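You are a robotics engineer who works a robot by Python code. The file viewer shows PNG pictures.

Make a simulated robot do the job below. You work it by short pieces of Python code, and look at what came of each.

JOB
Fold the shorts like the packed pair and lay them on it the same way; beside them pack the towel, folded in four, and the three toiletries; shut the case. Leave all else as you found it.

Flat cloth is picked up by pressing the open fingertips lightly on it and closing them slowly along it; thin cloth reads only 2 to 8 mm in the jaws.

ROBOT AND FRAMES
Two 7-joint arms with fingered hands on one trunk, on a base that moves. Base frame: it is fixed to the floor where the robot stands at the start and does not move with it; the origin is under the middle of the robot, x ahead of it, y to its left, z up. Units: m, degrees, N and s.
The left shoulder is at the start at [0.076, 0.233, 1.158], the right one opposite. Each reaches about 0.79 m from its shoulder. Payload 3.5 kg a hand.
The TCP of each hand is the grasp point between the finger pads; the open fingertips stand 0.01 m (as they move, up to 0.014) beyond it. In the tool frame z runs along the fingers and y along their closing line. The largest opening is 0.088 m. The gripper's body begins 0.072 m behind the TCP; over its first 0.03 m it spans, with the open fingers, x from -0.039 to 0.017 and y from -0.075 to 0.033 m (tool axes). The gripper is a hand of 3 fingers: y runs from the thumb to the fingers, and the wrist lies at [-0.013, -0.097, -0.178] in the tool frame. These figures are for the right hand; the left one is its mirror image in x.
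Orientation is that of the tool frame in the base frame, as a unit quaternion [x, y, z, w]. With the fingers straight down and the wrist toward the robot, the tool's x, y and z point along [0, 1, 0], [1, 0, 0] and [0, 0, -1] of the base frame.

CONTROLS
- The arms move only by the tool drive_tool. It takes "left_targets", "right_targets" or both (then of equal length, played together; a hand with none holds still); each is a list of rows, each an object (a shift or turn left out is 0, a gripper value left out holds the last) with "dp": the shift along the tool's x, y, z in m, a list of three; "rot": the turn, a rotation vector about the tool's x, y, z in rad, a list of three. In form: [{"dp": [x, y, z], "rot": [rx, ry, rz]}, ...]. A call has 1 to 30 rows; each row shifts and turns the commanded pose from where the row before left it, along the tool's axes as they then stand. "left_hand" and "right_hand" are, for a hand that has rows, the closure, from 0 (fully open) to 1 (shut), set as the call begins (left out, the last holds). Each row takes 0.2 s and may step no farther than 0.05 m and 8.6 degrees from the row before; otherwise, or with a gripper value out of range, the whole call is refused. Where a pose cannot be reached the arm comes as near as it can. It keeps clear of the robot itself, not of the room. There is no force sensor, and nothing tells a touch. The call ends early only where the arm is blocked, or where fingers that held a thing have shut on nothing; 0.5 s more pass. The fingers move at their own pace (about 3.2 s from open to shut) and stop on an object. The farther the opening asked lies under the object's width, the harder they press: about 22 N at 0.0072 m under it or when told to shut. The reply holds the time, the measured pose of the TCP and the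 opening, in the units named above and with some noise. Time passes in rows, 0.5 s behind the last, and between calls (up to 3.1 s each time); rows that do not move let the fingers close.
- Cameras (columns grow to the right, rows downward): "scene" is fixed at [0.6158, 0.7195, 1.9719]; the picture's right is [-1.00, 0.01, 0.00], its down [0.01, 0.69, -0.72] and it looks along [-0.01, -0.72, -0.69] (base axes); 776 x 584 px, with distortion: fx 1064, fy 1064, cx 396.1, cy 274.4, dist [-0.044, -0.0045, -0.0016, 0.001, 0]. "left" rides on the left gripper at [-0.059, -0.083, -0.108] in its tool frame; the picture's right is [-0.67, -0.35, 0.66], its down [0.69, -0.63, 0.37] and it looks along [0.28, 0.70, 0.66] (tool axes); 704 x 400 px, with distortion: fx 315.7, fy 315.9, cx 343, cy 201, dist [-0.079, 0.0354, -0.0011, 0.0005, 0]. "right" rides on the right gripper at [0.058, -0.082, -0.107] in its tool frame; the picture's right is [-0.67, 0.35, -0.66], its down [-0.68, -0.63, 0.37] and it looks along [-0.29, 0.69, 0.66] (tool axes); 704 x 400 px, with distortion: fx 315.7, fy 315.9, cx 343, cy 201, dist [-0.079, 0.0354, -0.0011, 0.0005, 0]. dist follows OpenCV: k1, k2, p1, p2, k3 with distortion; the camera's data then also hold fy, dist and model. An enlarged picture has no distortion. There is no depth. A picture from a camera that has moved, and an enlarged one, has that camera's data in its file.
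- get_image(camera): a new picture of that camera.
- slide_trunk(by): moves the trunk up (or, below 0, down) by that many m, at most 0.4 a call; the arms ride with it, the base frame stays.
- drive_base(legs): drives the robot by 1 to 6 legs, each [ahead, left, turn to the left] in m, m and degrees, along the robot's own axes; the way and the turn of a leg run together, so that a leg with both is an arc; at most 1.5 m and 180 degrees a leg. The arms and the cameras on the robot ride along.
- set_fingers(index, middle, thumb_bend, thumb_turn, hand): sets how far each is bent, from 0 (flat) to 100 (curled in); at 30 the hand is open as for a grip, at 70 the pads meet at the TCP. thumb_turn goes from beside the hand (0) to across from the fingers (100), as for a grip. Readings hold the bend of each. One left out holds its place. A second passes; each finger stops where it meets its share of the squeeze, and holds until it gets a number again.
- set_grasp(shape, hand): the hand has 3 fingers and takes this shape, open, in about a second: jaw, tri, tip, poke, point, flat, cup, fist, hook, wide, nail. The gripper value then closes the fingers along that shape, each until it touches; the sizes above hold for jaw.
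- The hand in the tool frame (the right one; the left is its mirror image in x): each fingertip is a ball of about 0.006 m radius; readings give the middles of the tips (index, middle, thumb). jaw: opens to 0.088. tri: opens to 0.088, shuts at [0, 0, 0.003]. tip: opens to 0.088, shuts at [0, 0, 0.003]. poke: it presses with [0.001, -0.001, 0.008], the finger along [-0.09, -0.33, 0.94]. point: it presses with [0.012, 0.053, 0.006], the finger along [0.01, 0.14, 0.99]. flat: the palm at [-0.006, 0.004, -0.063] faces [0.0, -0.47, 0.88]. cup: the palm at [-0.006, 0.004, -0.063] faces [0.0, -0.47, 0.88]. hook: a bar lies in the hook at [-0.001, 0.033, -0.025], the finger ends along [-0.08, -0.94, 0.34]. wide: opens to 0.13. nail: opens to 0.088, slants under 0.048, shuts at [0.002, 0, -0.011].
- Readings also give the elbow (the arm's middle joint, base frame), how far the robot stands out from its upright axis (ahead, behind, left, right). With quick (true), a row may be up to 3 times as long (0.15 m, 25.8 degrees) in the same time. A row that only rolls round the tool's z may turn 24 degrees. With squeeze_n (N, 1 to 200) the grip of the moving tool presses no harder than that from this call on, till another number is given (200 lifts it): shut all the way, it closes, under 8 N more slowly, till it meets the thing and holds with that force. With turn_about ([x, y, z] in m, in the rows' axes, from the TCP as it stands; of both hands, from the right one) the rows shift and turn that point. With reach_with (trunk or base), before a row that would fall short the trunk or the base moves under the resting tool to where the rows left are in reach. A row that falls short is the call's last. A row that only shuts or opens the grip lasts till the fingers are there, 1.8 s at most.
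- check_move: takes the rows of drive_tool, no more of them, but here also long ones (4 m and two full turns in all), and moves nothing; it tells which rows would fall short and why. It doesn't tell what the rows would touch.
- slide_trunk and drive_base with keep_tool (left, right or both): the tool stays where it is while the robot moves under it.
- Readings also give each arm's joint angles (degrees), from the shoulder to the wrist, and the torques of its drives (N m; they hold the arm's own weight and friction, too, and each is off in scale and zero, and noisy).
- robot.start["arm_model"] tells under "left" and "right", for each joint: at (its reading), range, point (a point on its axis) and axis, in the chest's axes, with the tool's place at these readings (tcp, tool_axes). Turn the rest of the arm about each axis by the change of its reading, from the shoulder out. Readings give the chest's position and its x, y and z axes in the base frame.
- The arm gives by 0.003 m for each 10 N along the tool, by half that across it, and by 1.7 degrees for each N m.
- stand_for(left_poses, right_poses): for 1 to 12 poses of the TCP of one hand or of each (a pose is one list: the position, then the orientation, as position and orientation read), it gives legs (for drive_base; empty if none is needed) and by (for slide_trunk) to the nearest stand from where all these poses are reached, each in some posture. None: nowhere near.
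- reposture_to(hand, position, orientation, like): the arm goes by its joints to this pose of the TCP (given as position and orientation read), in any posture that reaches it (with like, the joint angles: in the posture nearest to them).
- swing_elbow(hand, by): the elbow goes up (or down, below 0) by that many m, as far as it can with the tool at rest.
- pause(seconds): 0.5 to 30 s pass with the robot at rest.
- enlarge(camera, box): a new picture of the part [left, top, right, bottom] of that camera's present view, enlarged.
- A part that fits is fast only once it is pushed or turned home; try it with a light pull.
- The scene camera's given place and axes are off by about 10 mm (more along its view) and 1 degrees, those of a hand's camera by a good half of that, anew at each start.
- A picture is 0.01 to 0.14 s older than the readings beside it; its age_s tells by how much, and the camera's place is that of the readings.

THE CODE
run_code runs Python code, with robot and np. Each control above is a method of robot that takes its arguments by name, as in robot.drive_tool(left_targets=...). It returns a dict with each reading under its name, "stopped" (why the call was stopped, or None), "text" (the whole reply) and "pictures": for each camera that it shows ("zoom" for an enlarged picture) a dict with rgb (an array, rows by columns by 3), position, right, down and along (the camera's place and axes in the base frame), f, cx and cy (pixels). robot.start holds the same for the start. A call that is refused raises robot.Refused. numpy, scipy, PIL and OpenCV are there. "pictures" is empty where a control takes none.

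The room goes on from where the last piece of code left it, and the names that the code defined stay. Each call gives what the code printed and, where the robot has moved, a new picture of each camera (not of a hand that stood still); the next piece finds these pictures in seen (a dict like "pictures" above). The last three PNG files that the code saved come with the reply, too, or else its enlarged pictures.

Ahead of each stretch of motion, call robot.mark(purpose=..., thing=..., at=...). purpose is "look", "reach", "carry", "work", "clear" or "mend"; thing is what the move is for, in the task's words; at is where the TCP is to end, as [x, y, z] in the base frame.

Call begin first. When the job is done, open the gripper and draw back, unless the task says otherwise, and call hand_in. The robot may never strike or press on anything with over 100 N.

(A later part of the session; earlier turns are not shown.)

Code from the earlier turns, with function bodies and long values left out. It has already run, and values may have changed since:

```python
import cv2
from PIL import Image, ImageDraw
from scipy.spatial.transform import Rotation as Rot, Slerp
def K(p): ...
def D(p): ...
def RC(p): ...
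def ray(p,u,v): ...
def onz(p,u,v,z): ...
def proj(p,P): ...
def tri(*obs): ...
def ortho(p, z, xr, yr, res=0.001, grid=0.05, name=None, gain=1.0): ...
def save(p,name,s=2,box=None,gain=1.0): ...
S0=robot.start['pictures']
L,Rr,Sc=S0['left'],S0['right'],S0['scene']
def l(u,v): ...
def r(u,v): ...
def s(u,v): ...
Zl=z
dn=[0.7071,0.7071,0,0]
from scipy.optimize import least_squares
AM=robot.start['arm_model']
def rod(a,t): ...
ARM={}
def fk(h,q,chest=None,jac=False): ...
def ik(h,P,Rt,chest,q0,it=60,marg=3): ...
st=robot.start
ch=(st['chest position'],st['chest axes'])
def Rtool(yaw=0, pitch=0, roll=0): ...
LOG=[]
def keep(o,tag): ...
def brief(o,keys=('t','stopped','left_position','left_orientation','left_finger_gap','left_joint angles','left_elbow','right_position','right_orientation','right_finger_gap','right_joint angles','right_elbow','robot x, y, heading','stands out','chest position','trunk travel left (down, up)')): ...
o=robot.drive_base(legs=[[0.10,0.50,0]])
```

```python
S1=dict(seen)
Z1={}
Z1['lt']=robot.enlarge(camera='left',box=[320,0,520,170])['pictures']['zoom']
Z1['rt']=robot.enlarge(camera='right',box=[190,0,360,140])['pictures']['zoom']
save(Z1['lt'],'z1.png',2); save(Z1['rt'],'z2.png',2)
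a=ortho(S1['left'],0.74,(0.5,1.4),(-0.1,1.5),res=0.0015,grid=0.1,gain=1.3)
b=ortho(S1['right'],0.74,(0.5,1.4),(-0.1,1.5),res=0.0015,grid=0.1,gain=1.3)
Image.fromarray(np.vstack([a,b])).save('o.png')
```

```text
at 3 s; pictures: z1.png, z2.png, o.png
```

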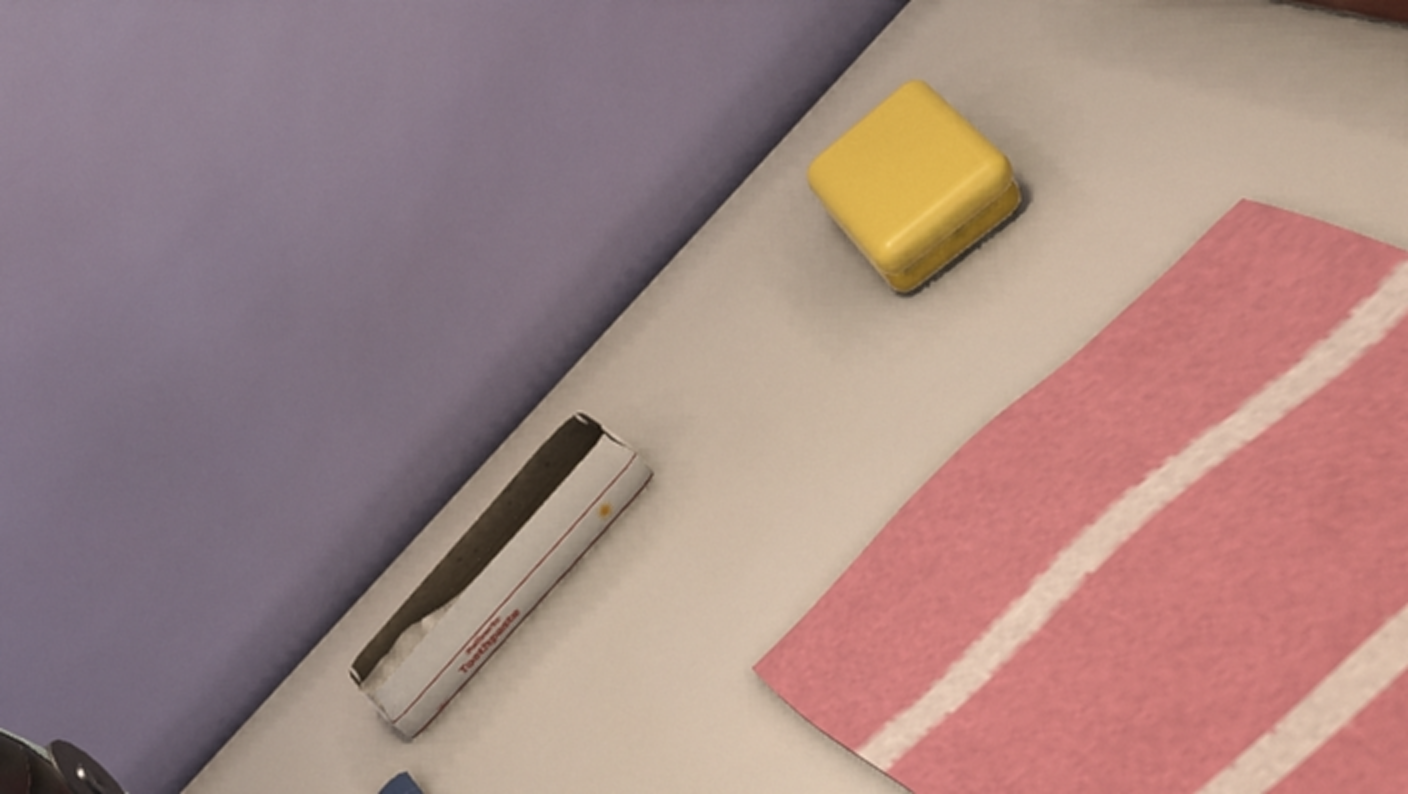

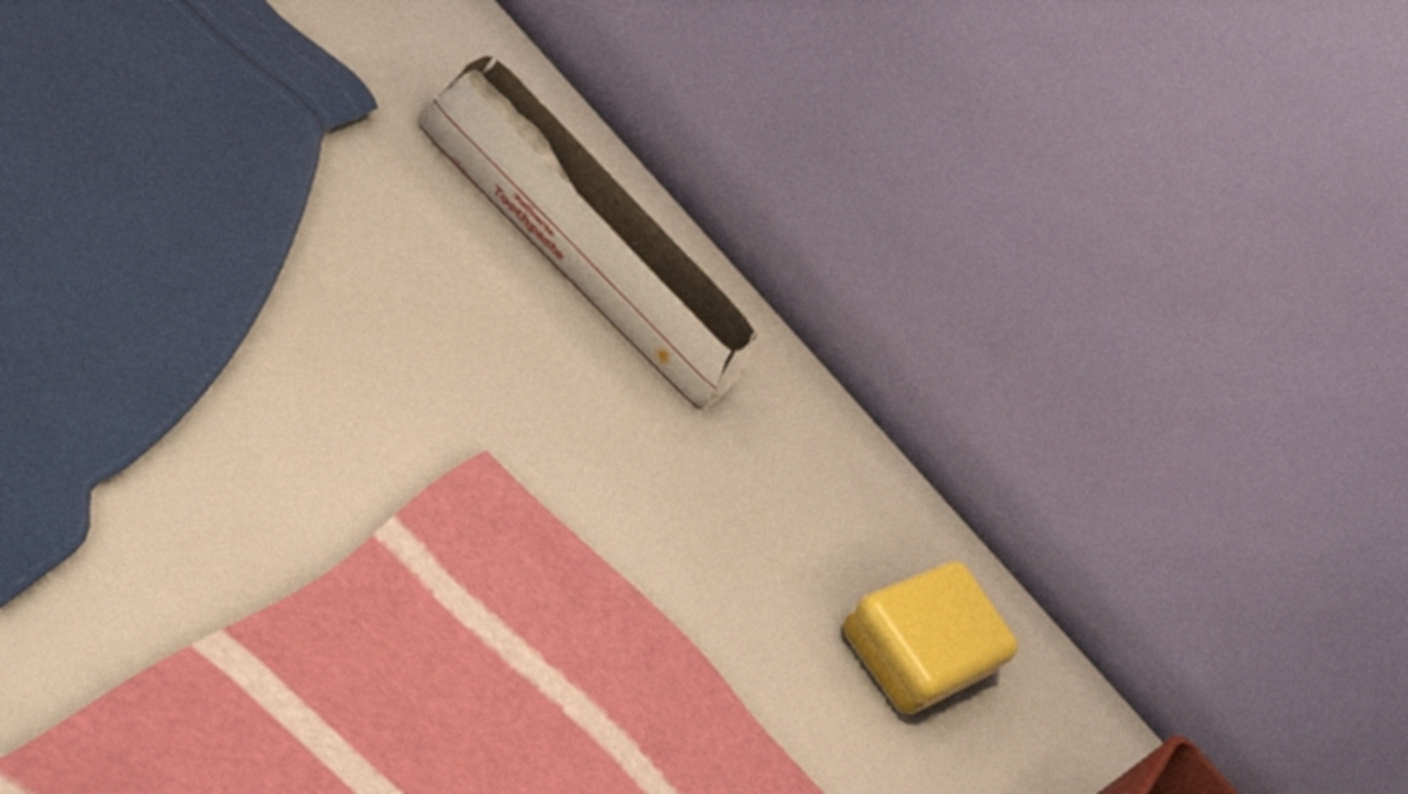

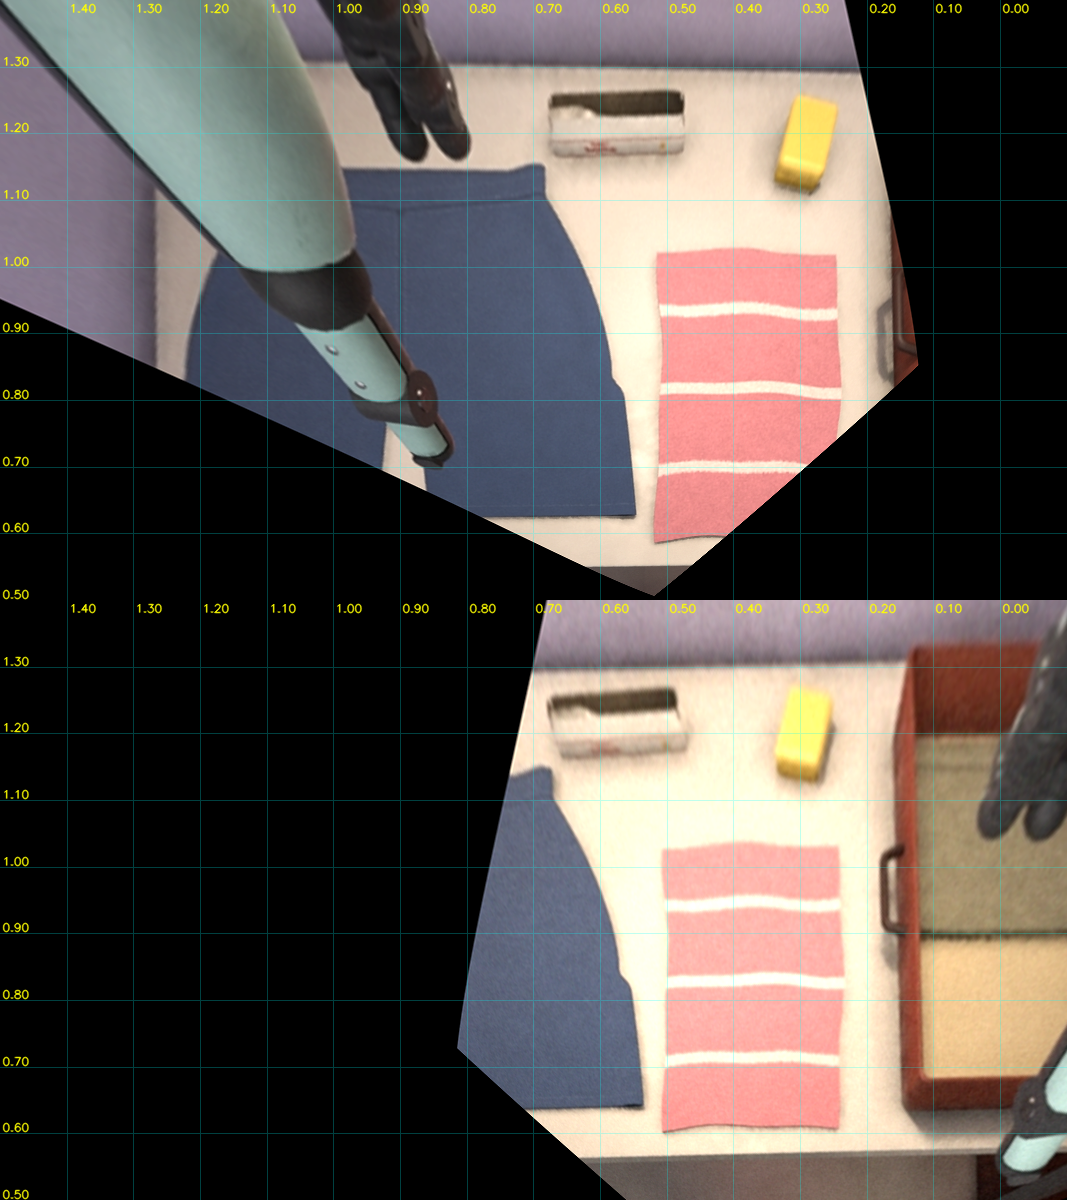

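```python
def crops(items,name,R=14,s=8,cols=7):
    tiles=[]
    for lab,p,u,v in items:
        M=np.array([[s,0,(R-u)*s],[0,s,(R-v)*s]],float)
        t=cv2.warpAffine(np.ascontiguousarray(p['rgb']),M,(2*R*s,2*R*s),flags=cv2.INTER_CUBIC)
        t=np.clip(t*1.3,0,255).astype(np.uint8)
        c=R*s
        for a,b in (((c-14,c),(c-4,c)),((c+4,c),(c+14,c)),((c,c-14),(c,c-4)),((c,c+4),(c,c+14))): cv2.line(t,a,b,(0,255,0),1)
        cv2.putText(t,lab,(3,14),cv2.FONT_HERSHEY_SIMPLEX,0.45,(0,255,255),1,cv2.LINE_AA)
        tiles.append(t)
    while len(tiles)%cols: tiles.append(np.zeros_like(tiles[0]))
    Image.fromarray(np.vstack([np.hstack(tiles[i:i+cols]) for i in range(0,len(tiles),cols)])).save(name)
def sub(p,u,v,w=4):
    g=cv2.cvtColor(np.ascontiguousarray(p['rgb']),cv2.COLOR_RGB2GRAY) if True else None
    g=p['rgb'][...,1].astype(np.float32)
    c=cv2.cornerSubPix(np.ascontiguousarray(g),np.array([[[u,v]]],np.float32),(w,w),(-1,-1),(3,40,0.01))[0,0]
    return (float(c[0]),float(c[1])) if np.hypot(c[0]-u,c[1]-v)<2.5 else (u,v)
V={'L0':('left',S0['left']),'R0':('right',S0['right']),'L1':('left',S1['left']),'R1':('right',S1['right']),'S':('scene',S1['scene'])}
OBS={
'tw_nr':{'L0':(411.5,358.5),'R0':(14,24.5),'R1':(210.5,259)},
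'tw_fr':{'L0':(332,196.5),'L1':(536,42),'R1':(303,149)},
'tw_fl':{'L1':(434,143),'R1':(234,79)},
'tw_nl':{'L1':(623,325),'R1':(94.5,166)},
'sh_hemR':{'L1':(574.5,313),'R1':(98,142)},
'sh_wR':{'L1':(357,165),'R1':(215,18)},
'tab_nr':{'R0':(243,243),'S':(434.5,371)},
'pk_fold':{'L0':(493,97),'R0':(267.5,119),'S':(225.5,454)},
'pk_hem':{'L0':(447.5,56),'R0':(303.5,99),'S':(94.5,439.5)},
'pk_hem2':{'L0':(437,60),'R0':(301.5,91),'S':(83,449)},
'pk_w':{'L0':(390.5,81.5),'R0':(287,59),'S':(14,509.5)},
'pk_fold2':{'L0':(382,198),'R0':(181,32),'R1':(316,208)},
'fl_nr':{'L0':(620,135),'R0':(239,172),'S':(393,428.5)},
}
it=[]
for f,d in OBS.items():
    for v,uv in d.items():
        d[v]=sub(V[v][1],*uv); it.append((f+' '+v,V[v][1],*d[v]))
crops(it,'c.png',R=12,s=8,cols=7)
```

```text
at 3 s; pictures: c.png
```

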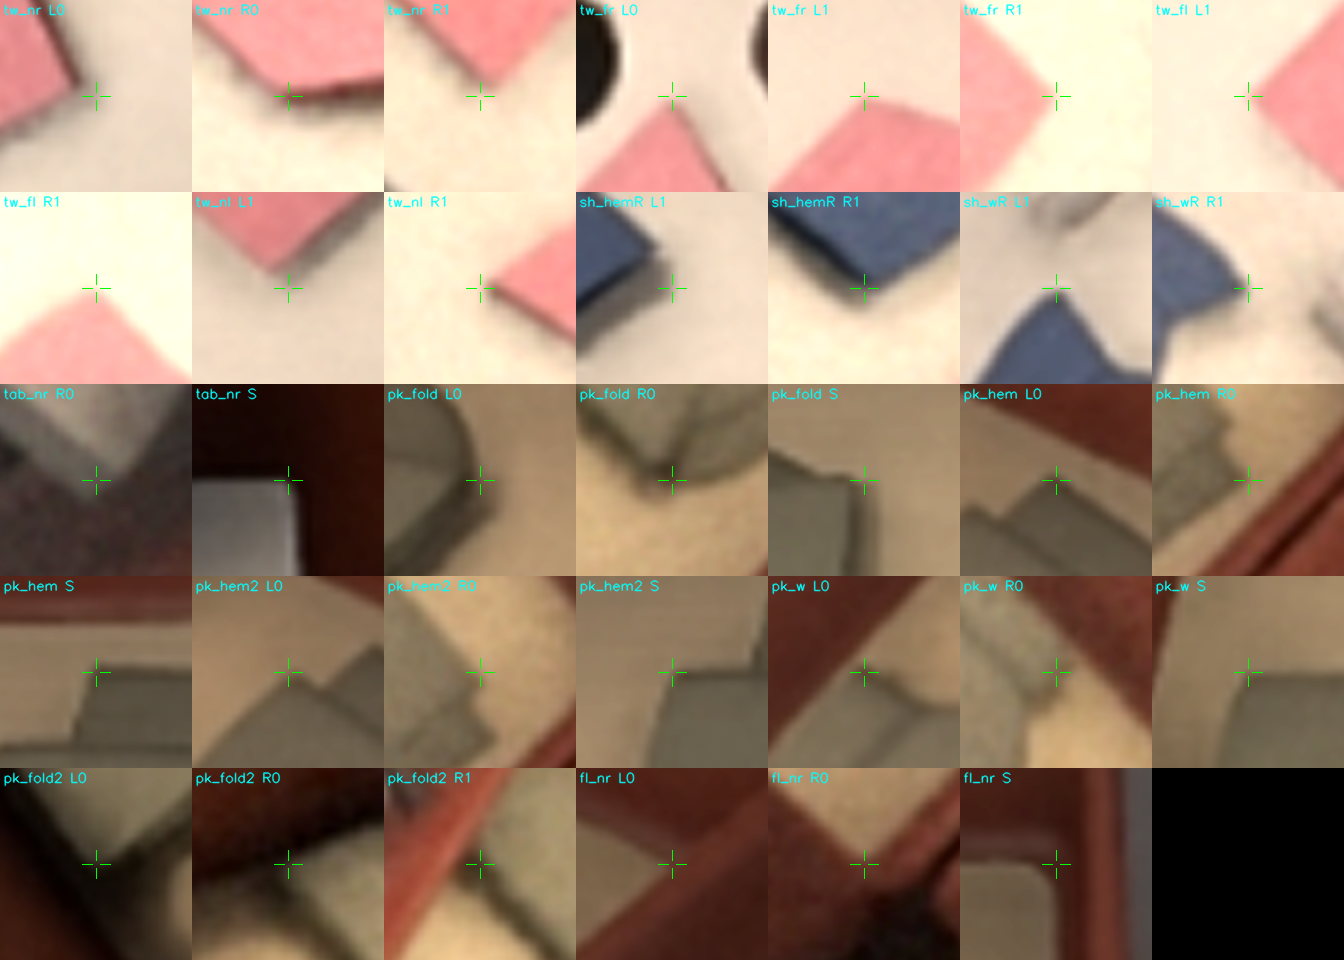

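```python
def adj(f,v,du,dv): u,w=OBS[f][v]; OBS[f][v]=(u+du/8,w+dv/8)
adj('tw_nr','L0',-16,-10); adj('tw_nr','R0',-3,-2); adj('tw_nr','R1',4,-8); adj('tw_fr','L0',-2,6); adj('tw_fr','L1',-2,2); adj('tw_fr','R1',-4,0)
adj('tw_fl','L1',6,2); adj('tw_fl','R1',-2,3); adj('tw_nl','L1',-16,-14); adj('tw_nl','R1',8,-1); adj('sh_hemR','L1',-14,-38); adj('sh_hemR','R1',4,-4)
adj('sh_wR','R1',-2,0); adj('tab_nr','R0',22,-4); adj('tab_nr','S',4,-1); adj('pk_fold','L0',-8,-12); adj('pk_fold','R0',-6,-14); adj('pk_fold','S',-14,-4)
adj('pk_hem','L0',-2,-6); adj('pk_hem','R0',-4,0); adj('pk_hem','S',-4,-4); adj('pk_hem2','L0',0,2); adj('pk_hem2','R0',-4,14); adj('pk_w','L0',0,-2); adj('pk_w','S',-2,3)
adj('pk_fold2','L0',-2,2); del OBS['fl_nr']; del OBS['pk_fold2']['R0']; del OBS['pk_fold2']['R1']; del OBS['pk_fold2']
CAL={'left':np.zeros(6),'right':np.zeros(6),'scene':np.zeros(6)}
def cal(cam,p,c=None):
    c=CAL[cam] if c is None else c
    R=RC(p); U,_,Vt=np.linalg.svd(R); R=U@Vt
    q=dict(p); q['position']=np.array(p['position'])+R.T@c[3:]
    R2=Rot.from_rotvec(c[:3]).as_matrix()@R
    q['right'],q['down'],q['along']=R2; return q
def BA(OBS,V,plane=(),extra=None,verbose=True,zfix=None):
    feats=[f for f in OBS if len(OBS[f])>=2]
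    X0=[tri(*[(cal(V[v][0],V[v][1]),*uv) for v,uv in OBS[f].items()])[0] for f in feats]
    cams=['left','right','scene']
    x0=np.r_[np.concatenate([CAL[c] for c in cams]),0.75,np.ravel(X0)]
    sig={'left':[0.007]*3+[0.004]*3,'right':[0.007]*3+[0.004]*3,'scene':[0.014]*3+[0.008,0.008,0.015]}
    def res(x):
        C={c:x[6*i:6*i+6] for i,c in enumerate(cams)}; zt=x[18]; X=x[19:].reshape(-1,3)
        PV={v:cal(V[v][0],V[v][1],C[V[v][0]]) for v in V}; r=[]
        for f,P in zip(feats,X):
            for v,uv in OBS[f].items(): r+=list((proj(PV[v],P)[0]-uv)/0.7)
        for f,P in zip(feats,X):
            if f in plane: r.append((P[2]-zt-plane[f])/0.0015)
        for c in cams: r+=list(C[c]/sig[c])
        if zfix is not None: r.append((zt-zfix)/0.0005)
        return np.array(r)
    s=least_squares(res,x0,loss='soft_l1')
    x=s.x; cov=np.linalg.inv(s.jac.T@s.jac)
    for i,c in enumerate(cams): CAL[c]=x[6*i:6*i+6].copy()
    if verbose:
        print('rms',np.sqrt(np.mean(s.fun**2)),'table z',x[18],'+-',np.sqrt(cov[18,18]))
        for c in cams: print(c,np.degrees(CAL[c][:3]),CAL[c][3:])
        for f,P in zip(feats,x[19:].reshape(-1,3)):
            print(f,P,{v:np.round(proj(cal(*V[v]),P)[0]-uv,1).tolist() for v,uv in OBS[f].items()})
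    return x[18],dict(zip(feats,x[19:].reshape(-1,3)))
PL={'tw_nr':.003,'tw_fr':.003,'tw_fl':.003,'tw_nl':.003,'sh_hemR':.005,'sh_wR':.005,'tab_nr':0}
ZT,PTS=BA(OBS,V,PL)
```

```text
rms 0.6133168211550628 table z 0.7747621314175749 +- 0.004880278575643647
left [ 0.0181 -0.2787  0.9566] [ 0.0054 -0.0041  0.0008]
right [-0.2688  0.2133 -0.183 ] [-0.0019 -0.0022 -0.0067]
scene [1.0308 0.6066 0.4771] [-0.0021  0.002  -0.0015]
tw_nr [0.5898 0.258  0.7779] {'L0': [0.1, -0.2], 'R0': [-0.2, 0.0], 'R1': [0.0, -0.1]}
tw_fr [0.9909 0.2581 0.7775] {'L0': [-0.0, 0.1], 'L1': [0.0, -0.1], 'R1': [-0.0, -0.1]}
tw_fl [0.9866 0.5071 0.7778] {'L1': [-0.1, -0.1], 'R1': [-0.2, 0.1]}
tw_nl [0.586  0.5072 0.7771] {'L1': [0.3, -0.4], 'R1': [-0.5, -0.7]}
sh_hemR [0.6231 0.534  0.7801] {'L1': [-0.2, 0.2], 'R1': [0.3, 0.3]}
sh_wR [1.1021 0.6649 0.78  ] {'L1': [-0.2, 0.4], 'R1': [0.3, 0.3]}
tab_nr [ 0.5695 -0.2802  0.775 ] {'R0': [0.4, 0.0], 'S': [0.1, 0.3]}
pk_fold [ 0.857  -0.1204  0.7936] {'L0': [-0.2, 0.4], 'R0': [-1.1, 0.4], 'S': [-0.2, -0.9]}
pk_hem [ 1.0409 -0.148   0.7829] {'L0': [-0.2, -0.0], 'R0': [-0.2, 0.2], 'S': [-0.0, -0.1]}
pk_hem2 [ 1.0533 -0.1286  0.7869] {'L0': [0.3, -0.0], 'R0': [0.1, -0.4], 'S': [-0.0, 0.1]}
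pk_w [ 1.1193 -0.0302  0.789 ] {'L0': [0.3, -0.2], 'R0': [1.2, -0.4], 'S': [0.1, 0.4]}
at 3 s; pictures: none, as the robot has not moved
```

```python
a=ortho(cal(*V['L0']),0.78,(0.5,1.35),(-0.3,1.35),res=0.0012,grid=0.1,gain=1.3)
b=ortho(cal(*V['L1']),0.78,(0.5,1.35),(-0.3,1.35),res=0.0012,grid=0.1,gain=1.3)
Image.fromarray(np.vstack([a,b])).save('o.png')
ortho(cal('left',Zl),0.79,(0.75,1.22),(-0.22,0.25),res=0.0005,grid=0.05,gain=1.4,name='o2.png');
```

```text
at 3 s; pictures: o.png, o2.png
```

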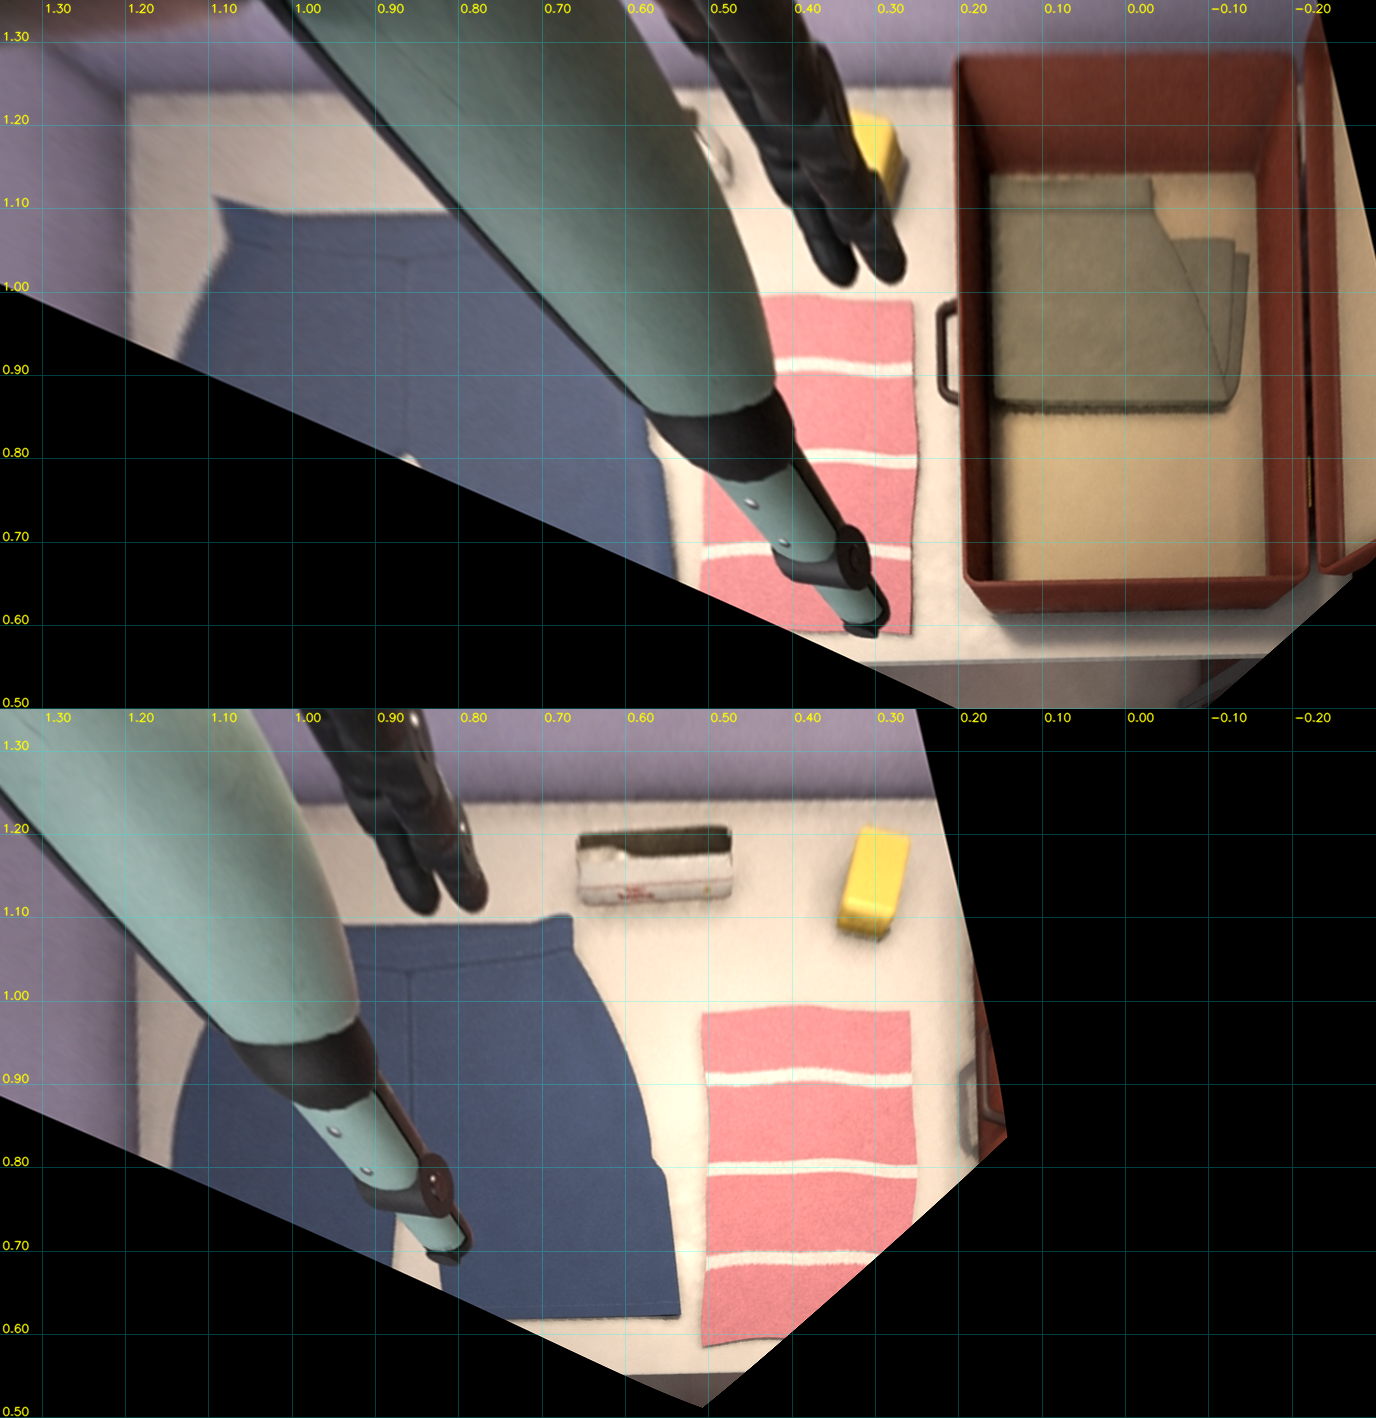

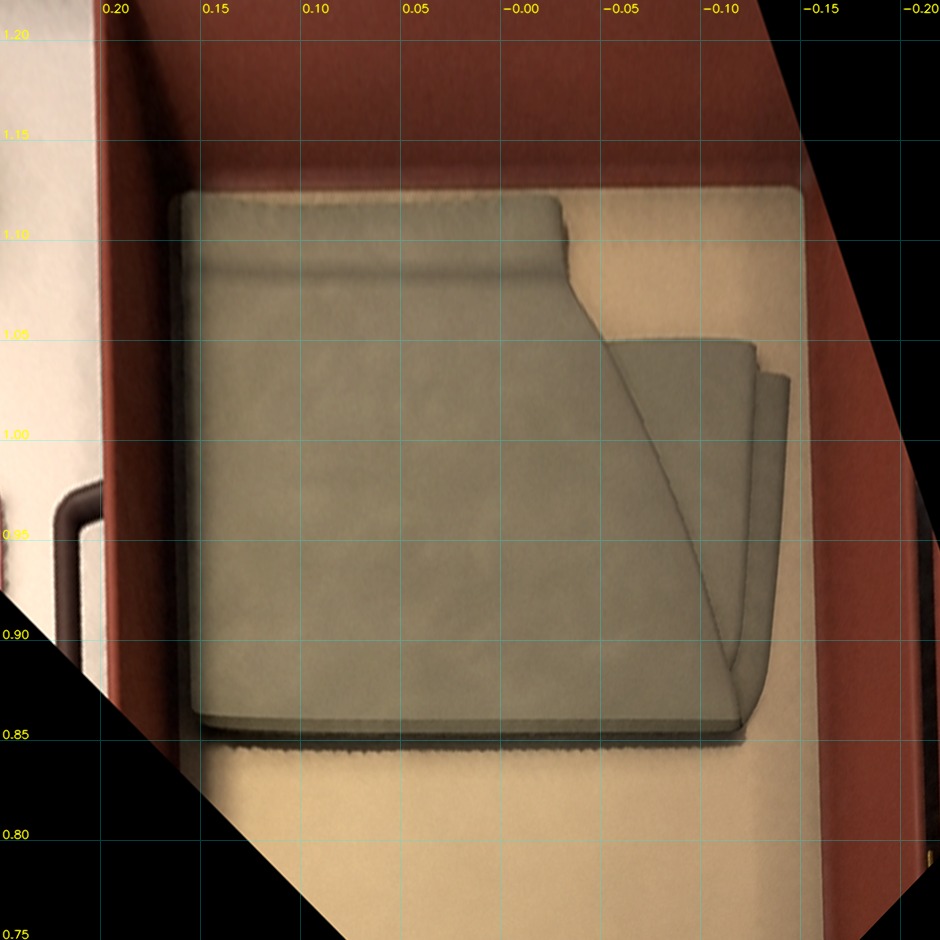

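```python
Z1['hem']=robot.enlarge(camera='left',box=[430,200,600,400])['pictures']['zoom']
Z1['waist']=robot.enlarge(camera='left',box=[270,150,400,260])['pictures']['zoom']
save(Z1['hem'],'z1.png',1.8,gain=1.7); save(Z1['waist'],'z2.png',1.8,gain=1.7)
def pose(P,yaw=0,pitch=0,roll=0): return list(map(float,P))+Rot.from_matrix(Rtool(yaw,pitch,roll)).as_quat().tolist()
def sf(l=None,r=None):
    kw={}
    if l: kw['left_poses']=l
    if r: kw['right_poses']=r
    return robot.stand_for(**kw)['text'].replace('\n',' | ')
for yl in (0,45,90):
  for yr in (0,45,90):
    print(yl,yr,sf([pose([0.66,1.14,0.78],yl)],[pose([1.06,1.05,0.78],yr)]), ' || all:',sf([pose([0.66,1.14,0.78],yl),pose([0.66,0.58,0.78],yl)],[pose([1.06,1.05,0.78],yr),pose([1.06,0.67,0.78],yr)]))
for yl in (0,-45,45):
  for yr in (0,45,90):
    print('swap',yl,yr,sf([pose([1.06,1.05,0.78],yl)],[pose([0.66,1.14,0.78],yr)]), ' || all:',sf([pose([1.06,1.05,0.78],yl),pose([1.06,0.67,0.78],yl)],[pose([0.66,1.14,0.78],yr),pose([0.66,0.58,0.78],yr)]))
```

```text
0 0 legs: [[0.225, 0.3, 0.0], [0.0, 0.0, 60.0]] | by: -0.1  || all: legs: None | by: None
0 45 legs: [[0.225, 0.3, 0.0], [0.0, 0.0, 60.0]] | by: -0.1  || all: legs: None | by: None
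0 90 legs: [[0.3, 0.3, 0.0], [0.0, 0.0, 60.0]] | by: -0.1  || all: legs: None | by: None
45 0 legs: [[0.3, 0.225, 0.0], [0.0, 0.0, 60.0]] | by: -0.1  || all: legs: None | by: None
45 45 legs: [[0.3, 0.225, 0.0], [0.0, 0.0, 60.0]] | by: -0.1  || all: legs: None | by: None
45 90 legs: [[0.3, 0.3, 0.0], [0.0, 0.0, 60.0]] | by: -0.1  || all: legs: None | by: None
90 0 legs: [[0.3, 0.375, 0.0], [0.0, 0.0, 30.0]] | by: -0.1  || all: legs: None | by: None
90 45 legs: [[0.3, 0.375, 0.0], [0.0, 0.0, 30.0]] | by: -0.1  || all: legs: None | by: None
90 90 legs: [[0.3, 0.3, 0.0], [0.0, 0.0, 60.0]] | by: -0.1  || all: legs: None | by: None
swap 0 0 legs: [[0.525, 1.05, 0.0], [0.0, 0.0, -90.0]] | by: 0.0  || all: legs: None | by: None
swap 0 45 legs: [[0.225, 0.375, 0.0]] | by: -0.1  || all: legs: None | by: None
swap 0 90 legs: [[0.3, 0.375, 0.0]] | by: -0.1  || all: legs: None | by: None
swap -45 0 legs: [[0.525, 1.05, 0.0], [0.0, 0.0, -90.0]] | by: 0.0  || all: legs: None | by: None
swap -45 45 legs: [[0.675, 1.125, 0.0], [0.0, 0.0, -90.0]] | by: -0.1  || all: legs: None | by: None
swap -45 90 legs: [[0.3, 0.375, 0.0]] | by: -0.1  || all: legs: None | by: None
swap 45 0 legs: [[0.6, 1.125, 0.0], [0.0, 0.0, -90.0]] | by: -0.1  || all: legs: None | by: None
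swap 45 45 legs: [[0.225, 0.375, 0.0]] | by: -0.1  || all: legs: None | by: None
swap 45 90 legs: [[0.3, 0.375, 0.0]] | by: -0.1  || all: legs: None | by: None
at 3 s; pictures: scene, z1.png, z2.png
```

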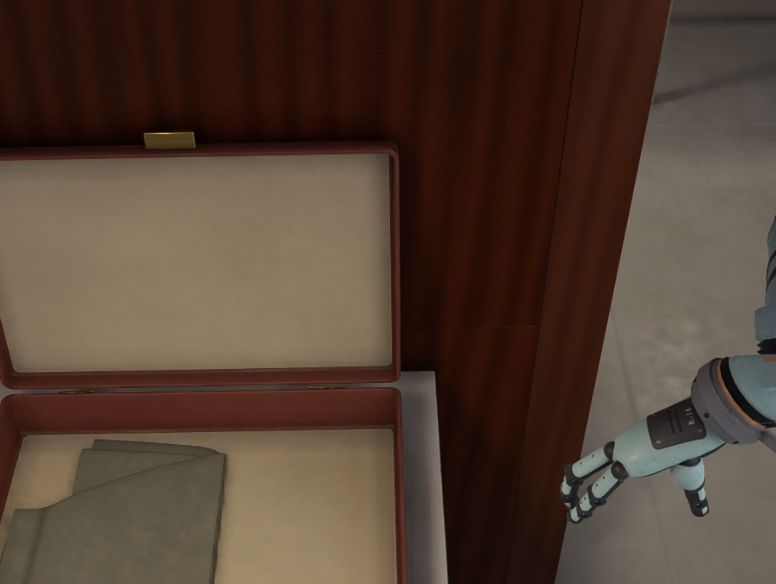

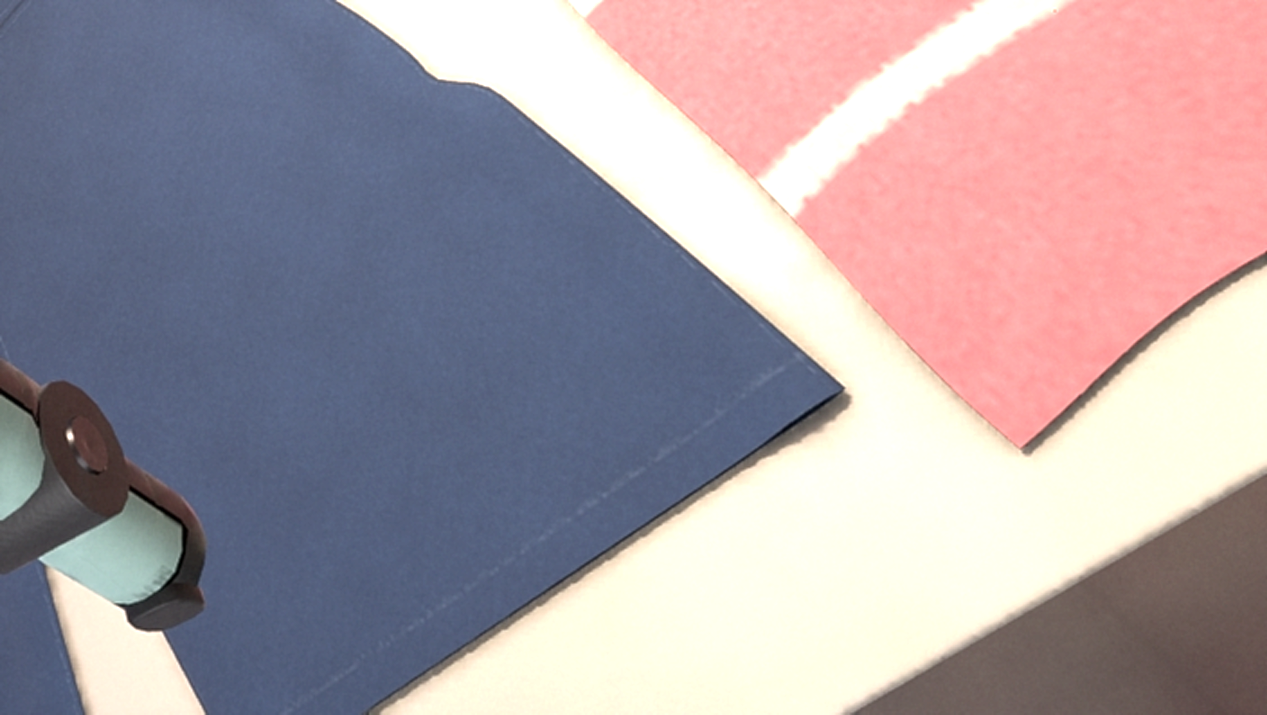

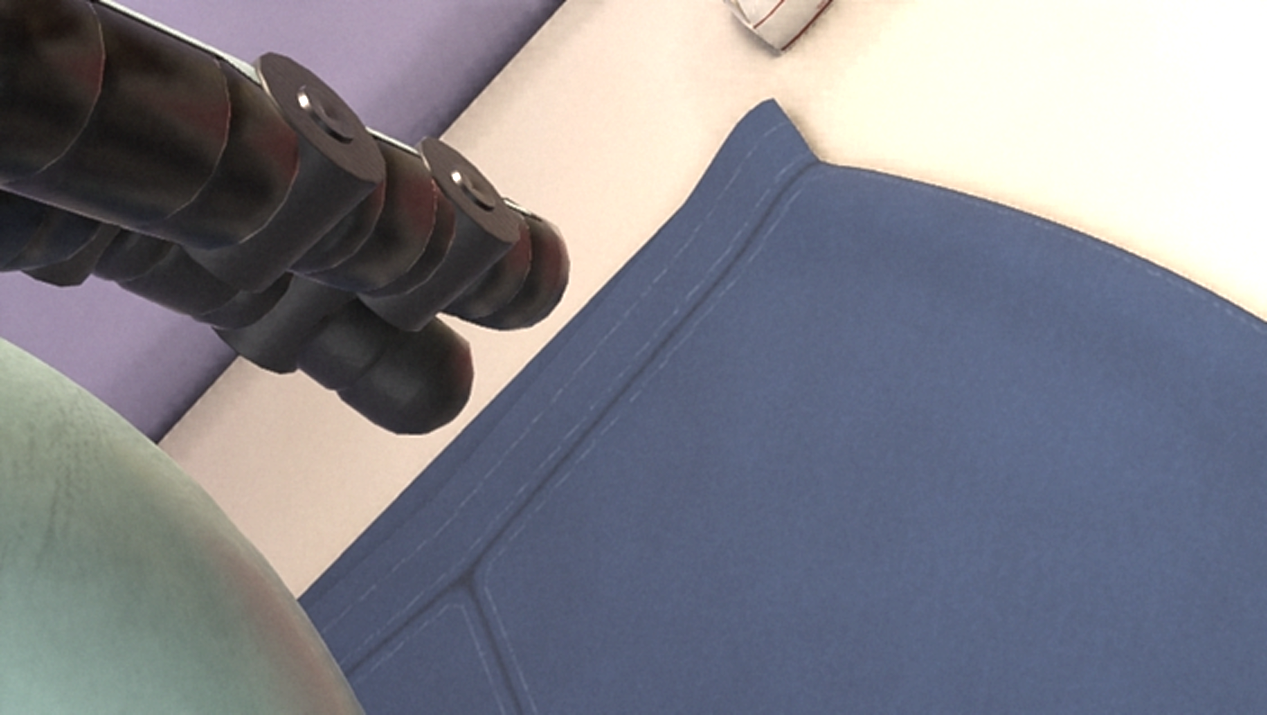

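```python
robot.mark(purpose='reach',thing='shorts',at=[0.63,0.6,1.05])
o=robot.slide_trunk(by=-0.10)
print(o['text']); ST=o
```

```text
t: 5.3
left_position: [0.6276, 0.5974, 1.0568]
left_orientation: [0.706, 0.708, 0.0, 0.0]
left_finger_gap: 0.0877
left_shape: jaw
left_bend: [30.0, 30.0, 30.0, 97.0]
left_fingertips: [[-0.0055, 0.0491, 0.0013], [0.009, 0.05, 0.0028], [-0.0001, -0.0501, 0.0009]]
left_joint angles: [129.0, 64.3, -75.1, 110.5, 119.1, -106.2, 109.4]
left_joint torques: [10.68, 1.74, 5.24, -2.43, -0.43, -0.01, -0.14]
left_elbow: [0.439, 0.88, 1.189]
right_position: [0.4261, 0.2621, 1.1579]
right_orientation: [0.706, 0.708, 0.002, -0.001]
right_finger_gap: 0.0877
right_shape: jaw
right_bend: [30.0, 30.0, 30.0, 97.0]
right_fingertips: [[0.0048, 0.0491, 0.0012], [-0.0093, 0.0504, 0.0034], [-0.0002, -0.051, 0.0014]]
right_joint angles: [137.5, 97.3, -48.2, 128.3, -115.8, 139.7, -164.1]
right_joint torques: [4.03, -2.35, 1.82, -3.81, -0.2, -0.24, 0.0]
right_elbow: [0.296, 0.009, 1.183]
trunk travel left (down, up): [-0.12, 0.335]
robot x, y, heading: [0.1007, 0.4989, 0.2]
stands out: [0.59, 0.25, 0.44, 0.56]
chest position: [0.1597, 0.4984, 1.0317]
chest axes: [[0.9559, 0.0025, -0.2936], [-0.0025, 1.0, 0.0005], [0.2936, 0.0002, 0.9559]]
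at 5 s; pictures: scene, right, left
```

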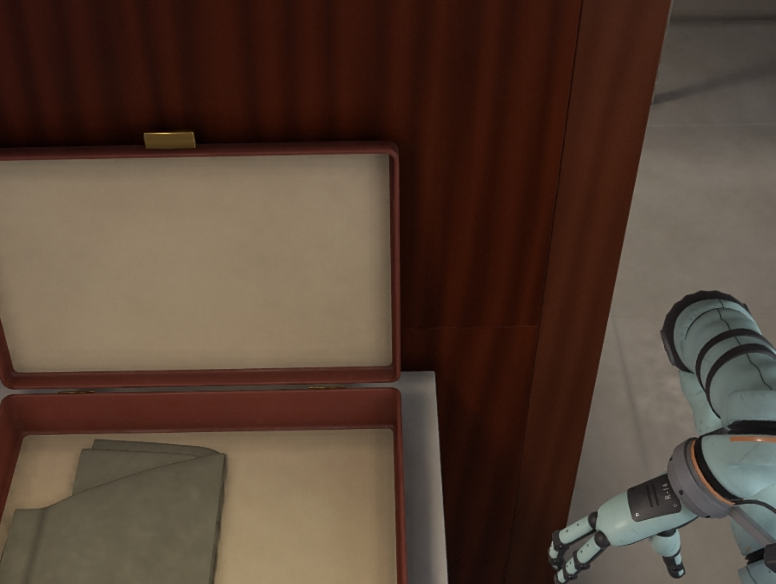

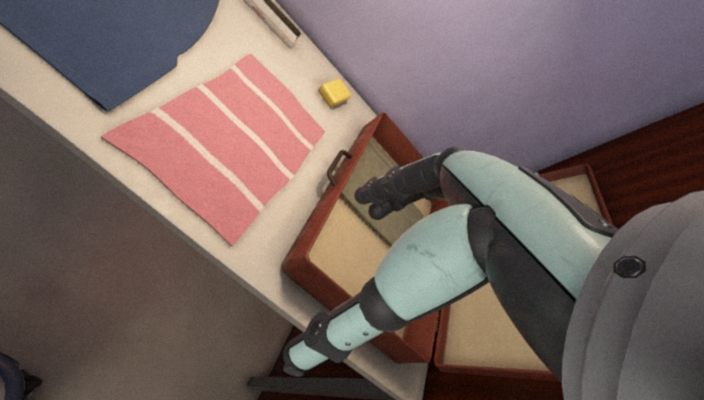

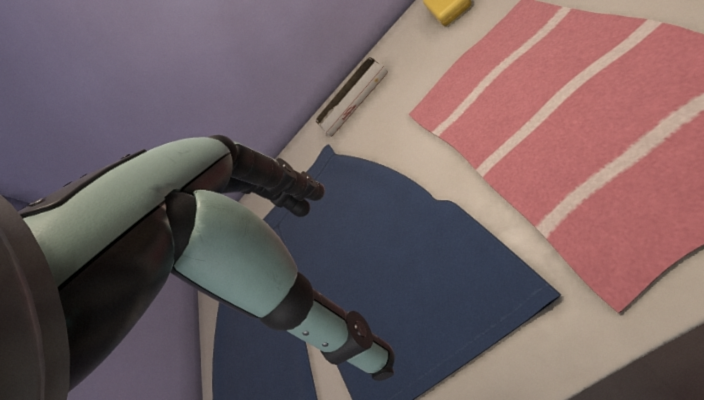

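```python
S2=dict(seen); V['L2']=('left',S2['left']); V['R2']=('right',S2['right'])
def chest_at(bx,by,hd,tr=-0.1):
    t=-tr/0.1; cx=0.0144+0.0446*t; cz=1.1425-0.1108*t; pit=8.56+8.51*t
    Rz=Rot.from_euler('z',hd,degrees=True).as_matrix(); R=Rz@Rot.from_euler('y',pit,degrees=True).as_matrix()
    return (np.array([bx,by,0])+Rz@np.array([cx,0,cz]),R.T)
def manifold(h,P,Rt,chest,q0,step=0.12,n=40):
    q,e,ea,pts=ik(h,P,Rt,chest,q0,it=120)
    if e>0.002 or ea>1: return []
    out=[(q,pts)]
    for sg in (1,-1):
        qq=q.copy(); prev=None
        for k in range(n):
            _,_,_,J=fk(h,qq,chest,True); v=np.linalg.svd(J)[2][-1]
            if prev is None: v=v*sg
            elif v@prev<0: v=-v
            prev=v
            q2,e,ea,pts=ik(h,P,Rt,chest,qq+step*v,it=15)
            if e>0.002 or ea>1 or np.linalg.norm(q2-qq)<0.3*step: break
            qq=q2; out.append((qq,pts)) if sg>0 else out.insert(0,(qq,pts))
    return out
QL=np.radians([80,40,-40,90,100,-100,100]); QR=np.radians([80,40,-40,90,-100,100,-100])
def show(h,P,ypr,base,q0=None):
    c=chest_at(*base); m=manifold(h,np.array(P),Rtool(*ypr),c,(QL if h=='left' else QR) if q0 is None else q0)
    print(h,P,ypr,base,len(m))
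    for q,pts in m[::max(1,len(m)//5)]: print('    ',np.round(np.degrees(q)),'elbow',pts[3].round(2),'wrist',pts[5].round(2))
show('left',[0.66,1.14,0.78],(0,0,0),(0.35,0.75,45))
show('left',[0.66,1.14,0.78],(90,0,0),(0.35,0.75,45))
show('left',[0.66,1.14,0.78],(45,0,0),(0.35,0.70,45))
show('right',[1.06,1.05,0.78],(0,0,0),(0.35,0.75,45))
show('right',[1.06,1.05,0.78],(45,10,0),(0.35,0.75,45))
show('right',[1.06,1.05,0.78],(45,10,0),(0.40,0.70,45))
show('left',[1.06,1.05,0.78],(0,0,0),(0.35,0.85,0))
show('right',[0.66,1.14,0.78],(90,0,0),(0.35,0.85,0))
```

```text
left [0.66, 1.14, 0.78] (0, 0, 0) (0.35, 0.75, 45) 47
     [  41.  -20.    6.  119.   55. -140.   18.] elbow [0.42 0.99 0.77] wrist [0.56 1.15 0.96]
     [  45.   18.  -19.  119.   74. -119.   44.] elbow [0.34 1.15 0.78] wrist [0.56 1.15 0.96]
     [ 65.  49. -50. 120.  75. -84.  56.] elbow [0.31 1.27 0.91] wrist [0.56 1.15 0.96]
     [ 97.  60. -89. 121.  67. -54.  68.] elbow [0.33 1.3  1.05] wrist [0.56 1.15 0.96]
     [ 126.   52. -124.  120.   48.  -31.   93.] elbow [0.38 1.26 1.15] wrist [0.56 1.15 0.96]
     [ 140.   40. -143.  119.   13.  -21.  135.] elbow [0.42 1.2  1.2 ] wrist [0.56 1.15 0.96]
left [0.66, 1.14, 0.78] (90, 0, 0) (0.35, 0.75, 45) 5
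     [ 152.    7. -144.  107.  118.  -50.  161.] elbow [0.52 1.04 1.21] wrist [0.65 1.04 0.96]
     [ 150.    9. -142.  107.  116.  -54.  164.] elbow [0.52 1.06 1.21] wrist [0.65 1.04 0.96]
     [ 148.   12. -139.  107.  115.  -58.  166.] elbow [0.51 1.08 1.21] wrist [0.65 1.04 0.96]
     [ 146.   15. -136.  108.  113.  -63.  168.] elbow [0.51 1.09 1.21] wrist [0.65 1.04 0.96]
     [ 145.   16. -135.  108.  112.  -65.  169.] elbow [0.51 1.1  1.2 ] wrist [0.65 1.04 0.96]
left [0.66, 1.14, 0.78] (45, 0, 0) (0.35, 0.7, 45) 43
     [  40.  -20.    0.  117.   17. -123.   42.] elbow [0.42 0.93 0.77] wrist [0.58 1.08 0.96]
     [  44.    4.  -15.  117.   44. -135.   74.] elbow [0.38 1.04 0.76] wrist [0.58 1.08 0.96]
     [  56.   32.  -37.  118.   67. -127.  103.] elbow [0.34 1.17 0.84] wrist [0.58 1.08 0.96]
     [  82.   52.  -69.  119.   72. -102.  118.] elbow [0.34 1.24 0.97] wrist [0.58 1.08 0.96]
     [ 112.   53. -106.  119.   70.  -77.  128.] elbow [0.38 1.23 1.1 ] wrist [0.58 1.08 0.96]
     [ 138.   38. -137.  118.   62.  -50.  144.] elbow [0.44 1.15 1.2 ] wrist [0.58 1.08 0.96]
right [1.06, 1.05, 0.78] (0, 0, 0) (0.35, 0.75, 45) 19
     [ 122.   40. -144.   65.  -96.   51.  -95.] elbow [0.84 0.84 1.12] wrist [0.96 1.04 0.96]
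     [ 119.   43. -134.   66. -106.   57.  -97.] elbow [0.85 0.82 1.11] wrist [0.96 1.04 0.96]
     [ 114.   47. -122.   66. -118.   65. -100.] elbow [0.87 0.8  1.09] wrist [0.96 1.04 0.96]
     [ 107.   50. -108.   66. -129.   73. -105.] elbow [0.88 0.79 1.07] wrist [0.96 1.04 0.96]
     [ 101.   51.  -95.   66. -140.   81. -110.] elbow [0.88 0.78 1.05] wrist [0.96 1.04 0.96]
     [  94.   51.  -82.   66. -150.   88. -116.] elbow [0.88 0.77 1.02] wrist [0.96 1.04 0.96]
     [  87.   50.  -68.   66. -161.   94. -123.] elbow [0.88 0.76 0.99] wrist [0.96 1.04 0.96]
right [1.06, 1.05, 0.78] (45, 10, 0) (0.35, 0.75, 45) 27
     [  61.   51.  -32.   80. -160.   68. -165.] elbow [0.87 0.69 0.91] wrist [0.98 0.95 0.94]
     [  71.   61.  -54.   81. -149.   57. -149.] elbow [0.89 0.68 0.96] wrist [0.98 0.95 0.94]
     [  85.   65.  -78.   81. -142.   47. -134.] elbow [0.9  0.69 1.02] wrist [0.98 0.95 0.94]
     [ 100.   65. -102.   81. -137.   36. -119.] elbow [0.9  0.71 1.06] wrist [0.98 0.95 0.94]
     [ 113.   61. -125.   81. -136.   26. -101.] elbow [0.89 0.73 1.1 ] wrist [0.98 0.95 0.94]
     [ 122.   54. -142.   80. -144.   17.  -76.] elbow [0.87 0.77 1.13] wrist [0.98 0.95 0.94]
right [1.06, 1.05, 0.78] (45, 10, 0) (0.4, 0.7, 45) 22
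     [  72.   52.  -51.   82. -161.   68. -147.] elbow [0.93 0.67 0.94] wrist [0.98 0.95 0.94]
     [  82.   57.  -69.   83. -153.   59. -134.] elbow [0.94 0.67 0.99] wrist [0.98 0.95 0.94]
     [  94.   59.  -88.   83. -147.   51. -122.] elbow [0.95 0.68 1.03] wrist [0.98 0.95 0.94]
     [ 106.   57. -107.   83. -142.   42. -109.] elbow [0.94 0.7  1.07] wrist [0.98 0.95 0.94]
     [ 116.   53. -125.   82. -140.   33.  -94.] elbow [0.92 0.73 1.11] wrist [0.98 0.95 0.94]
     [ 123.   47. -140.   82. -142.   25.  -76.] elbow [0.9  0.75 1.13] wrist [0.98 0.95 0.94]
left [1.06, 1.05, 0.78] (0, 0, 0) (0.35, 0.85, 0) 62
     [122. -10. 135.  75. -57. -48. -42.] elbow [0.73 0.93 1.06] wrist [0.96 1.06 0.96]
     [ 93. -19.  81.  75. -23. -78. -14.] elbow [0.71 0.93 0.93] wrist [0.96 1.06 0.96]
     [ 68.  -2.  29.  74.  15. -98.  21.] elbow [0.7  1.03 0.85] wrist [0.96 1.06 0.96]
     [ 66.  32. -22.  74.  55. -92.  56.] elbow [0.71 1.18 0.88] wrist [0.96 1.06 0.96]
     [ 94.  53. -82.  75.  78. -60.  72.] elbow [0.74 1.23 1.02] wrist [0.96 1.06 0.96]
     [ 125.   41. -142.   74.   98.  -23.   74.] elbow [0.75 1.14 1.14] wrist [0.96 1.06 0.96]
right [0.66, 1.14, 0.78] (90, 0, 0) (0.35, 0.85, 0) 16
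     [ 108.   -2.  -84.   83. -123.   53. -169.] elbow [0.73 0.77 1.01] wrist [0.67 1.04 0.96]
     [ 117.   -2.  -91.   83. -113.   42. -162.] elbow [0.73 0.78 1.05] wrist [0.67 1.04 0.96]
     [ 126.   -3.  -99.   83. -102.   31. -156.] elbow [0.71 0.79 1.09] wrist [0.67 1.04 0.96]
     [ 135.   -5. -107.   83.  -89.   20. -154.] elbow [0.69 0.81 1.12] wrist [0.67 1.04 0.96]
     [ 142.   -7. -112.   83.  -74.   12. -158.] elbow [0.67 0.82 1.14] wrist [0.67 1.04 0.96]
     [ 145.   -9. -115.   82.  -57.    8. -169.] elbow [0.66 0.83 1.15] wrist [0.67 1.04 0.96]
at 5 s; pictures: none, as the robot has not moved
```

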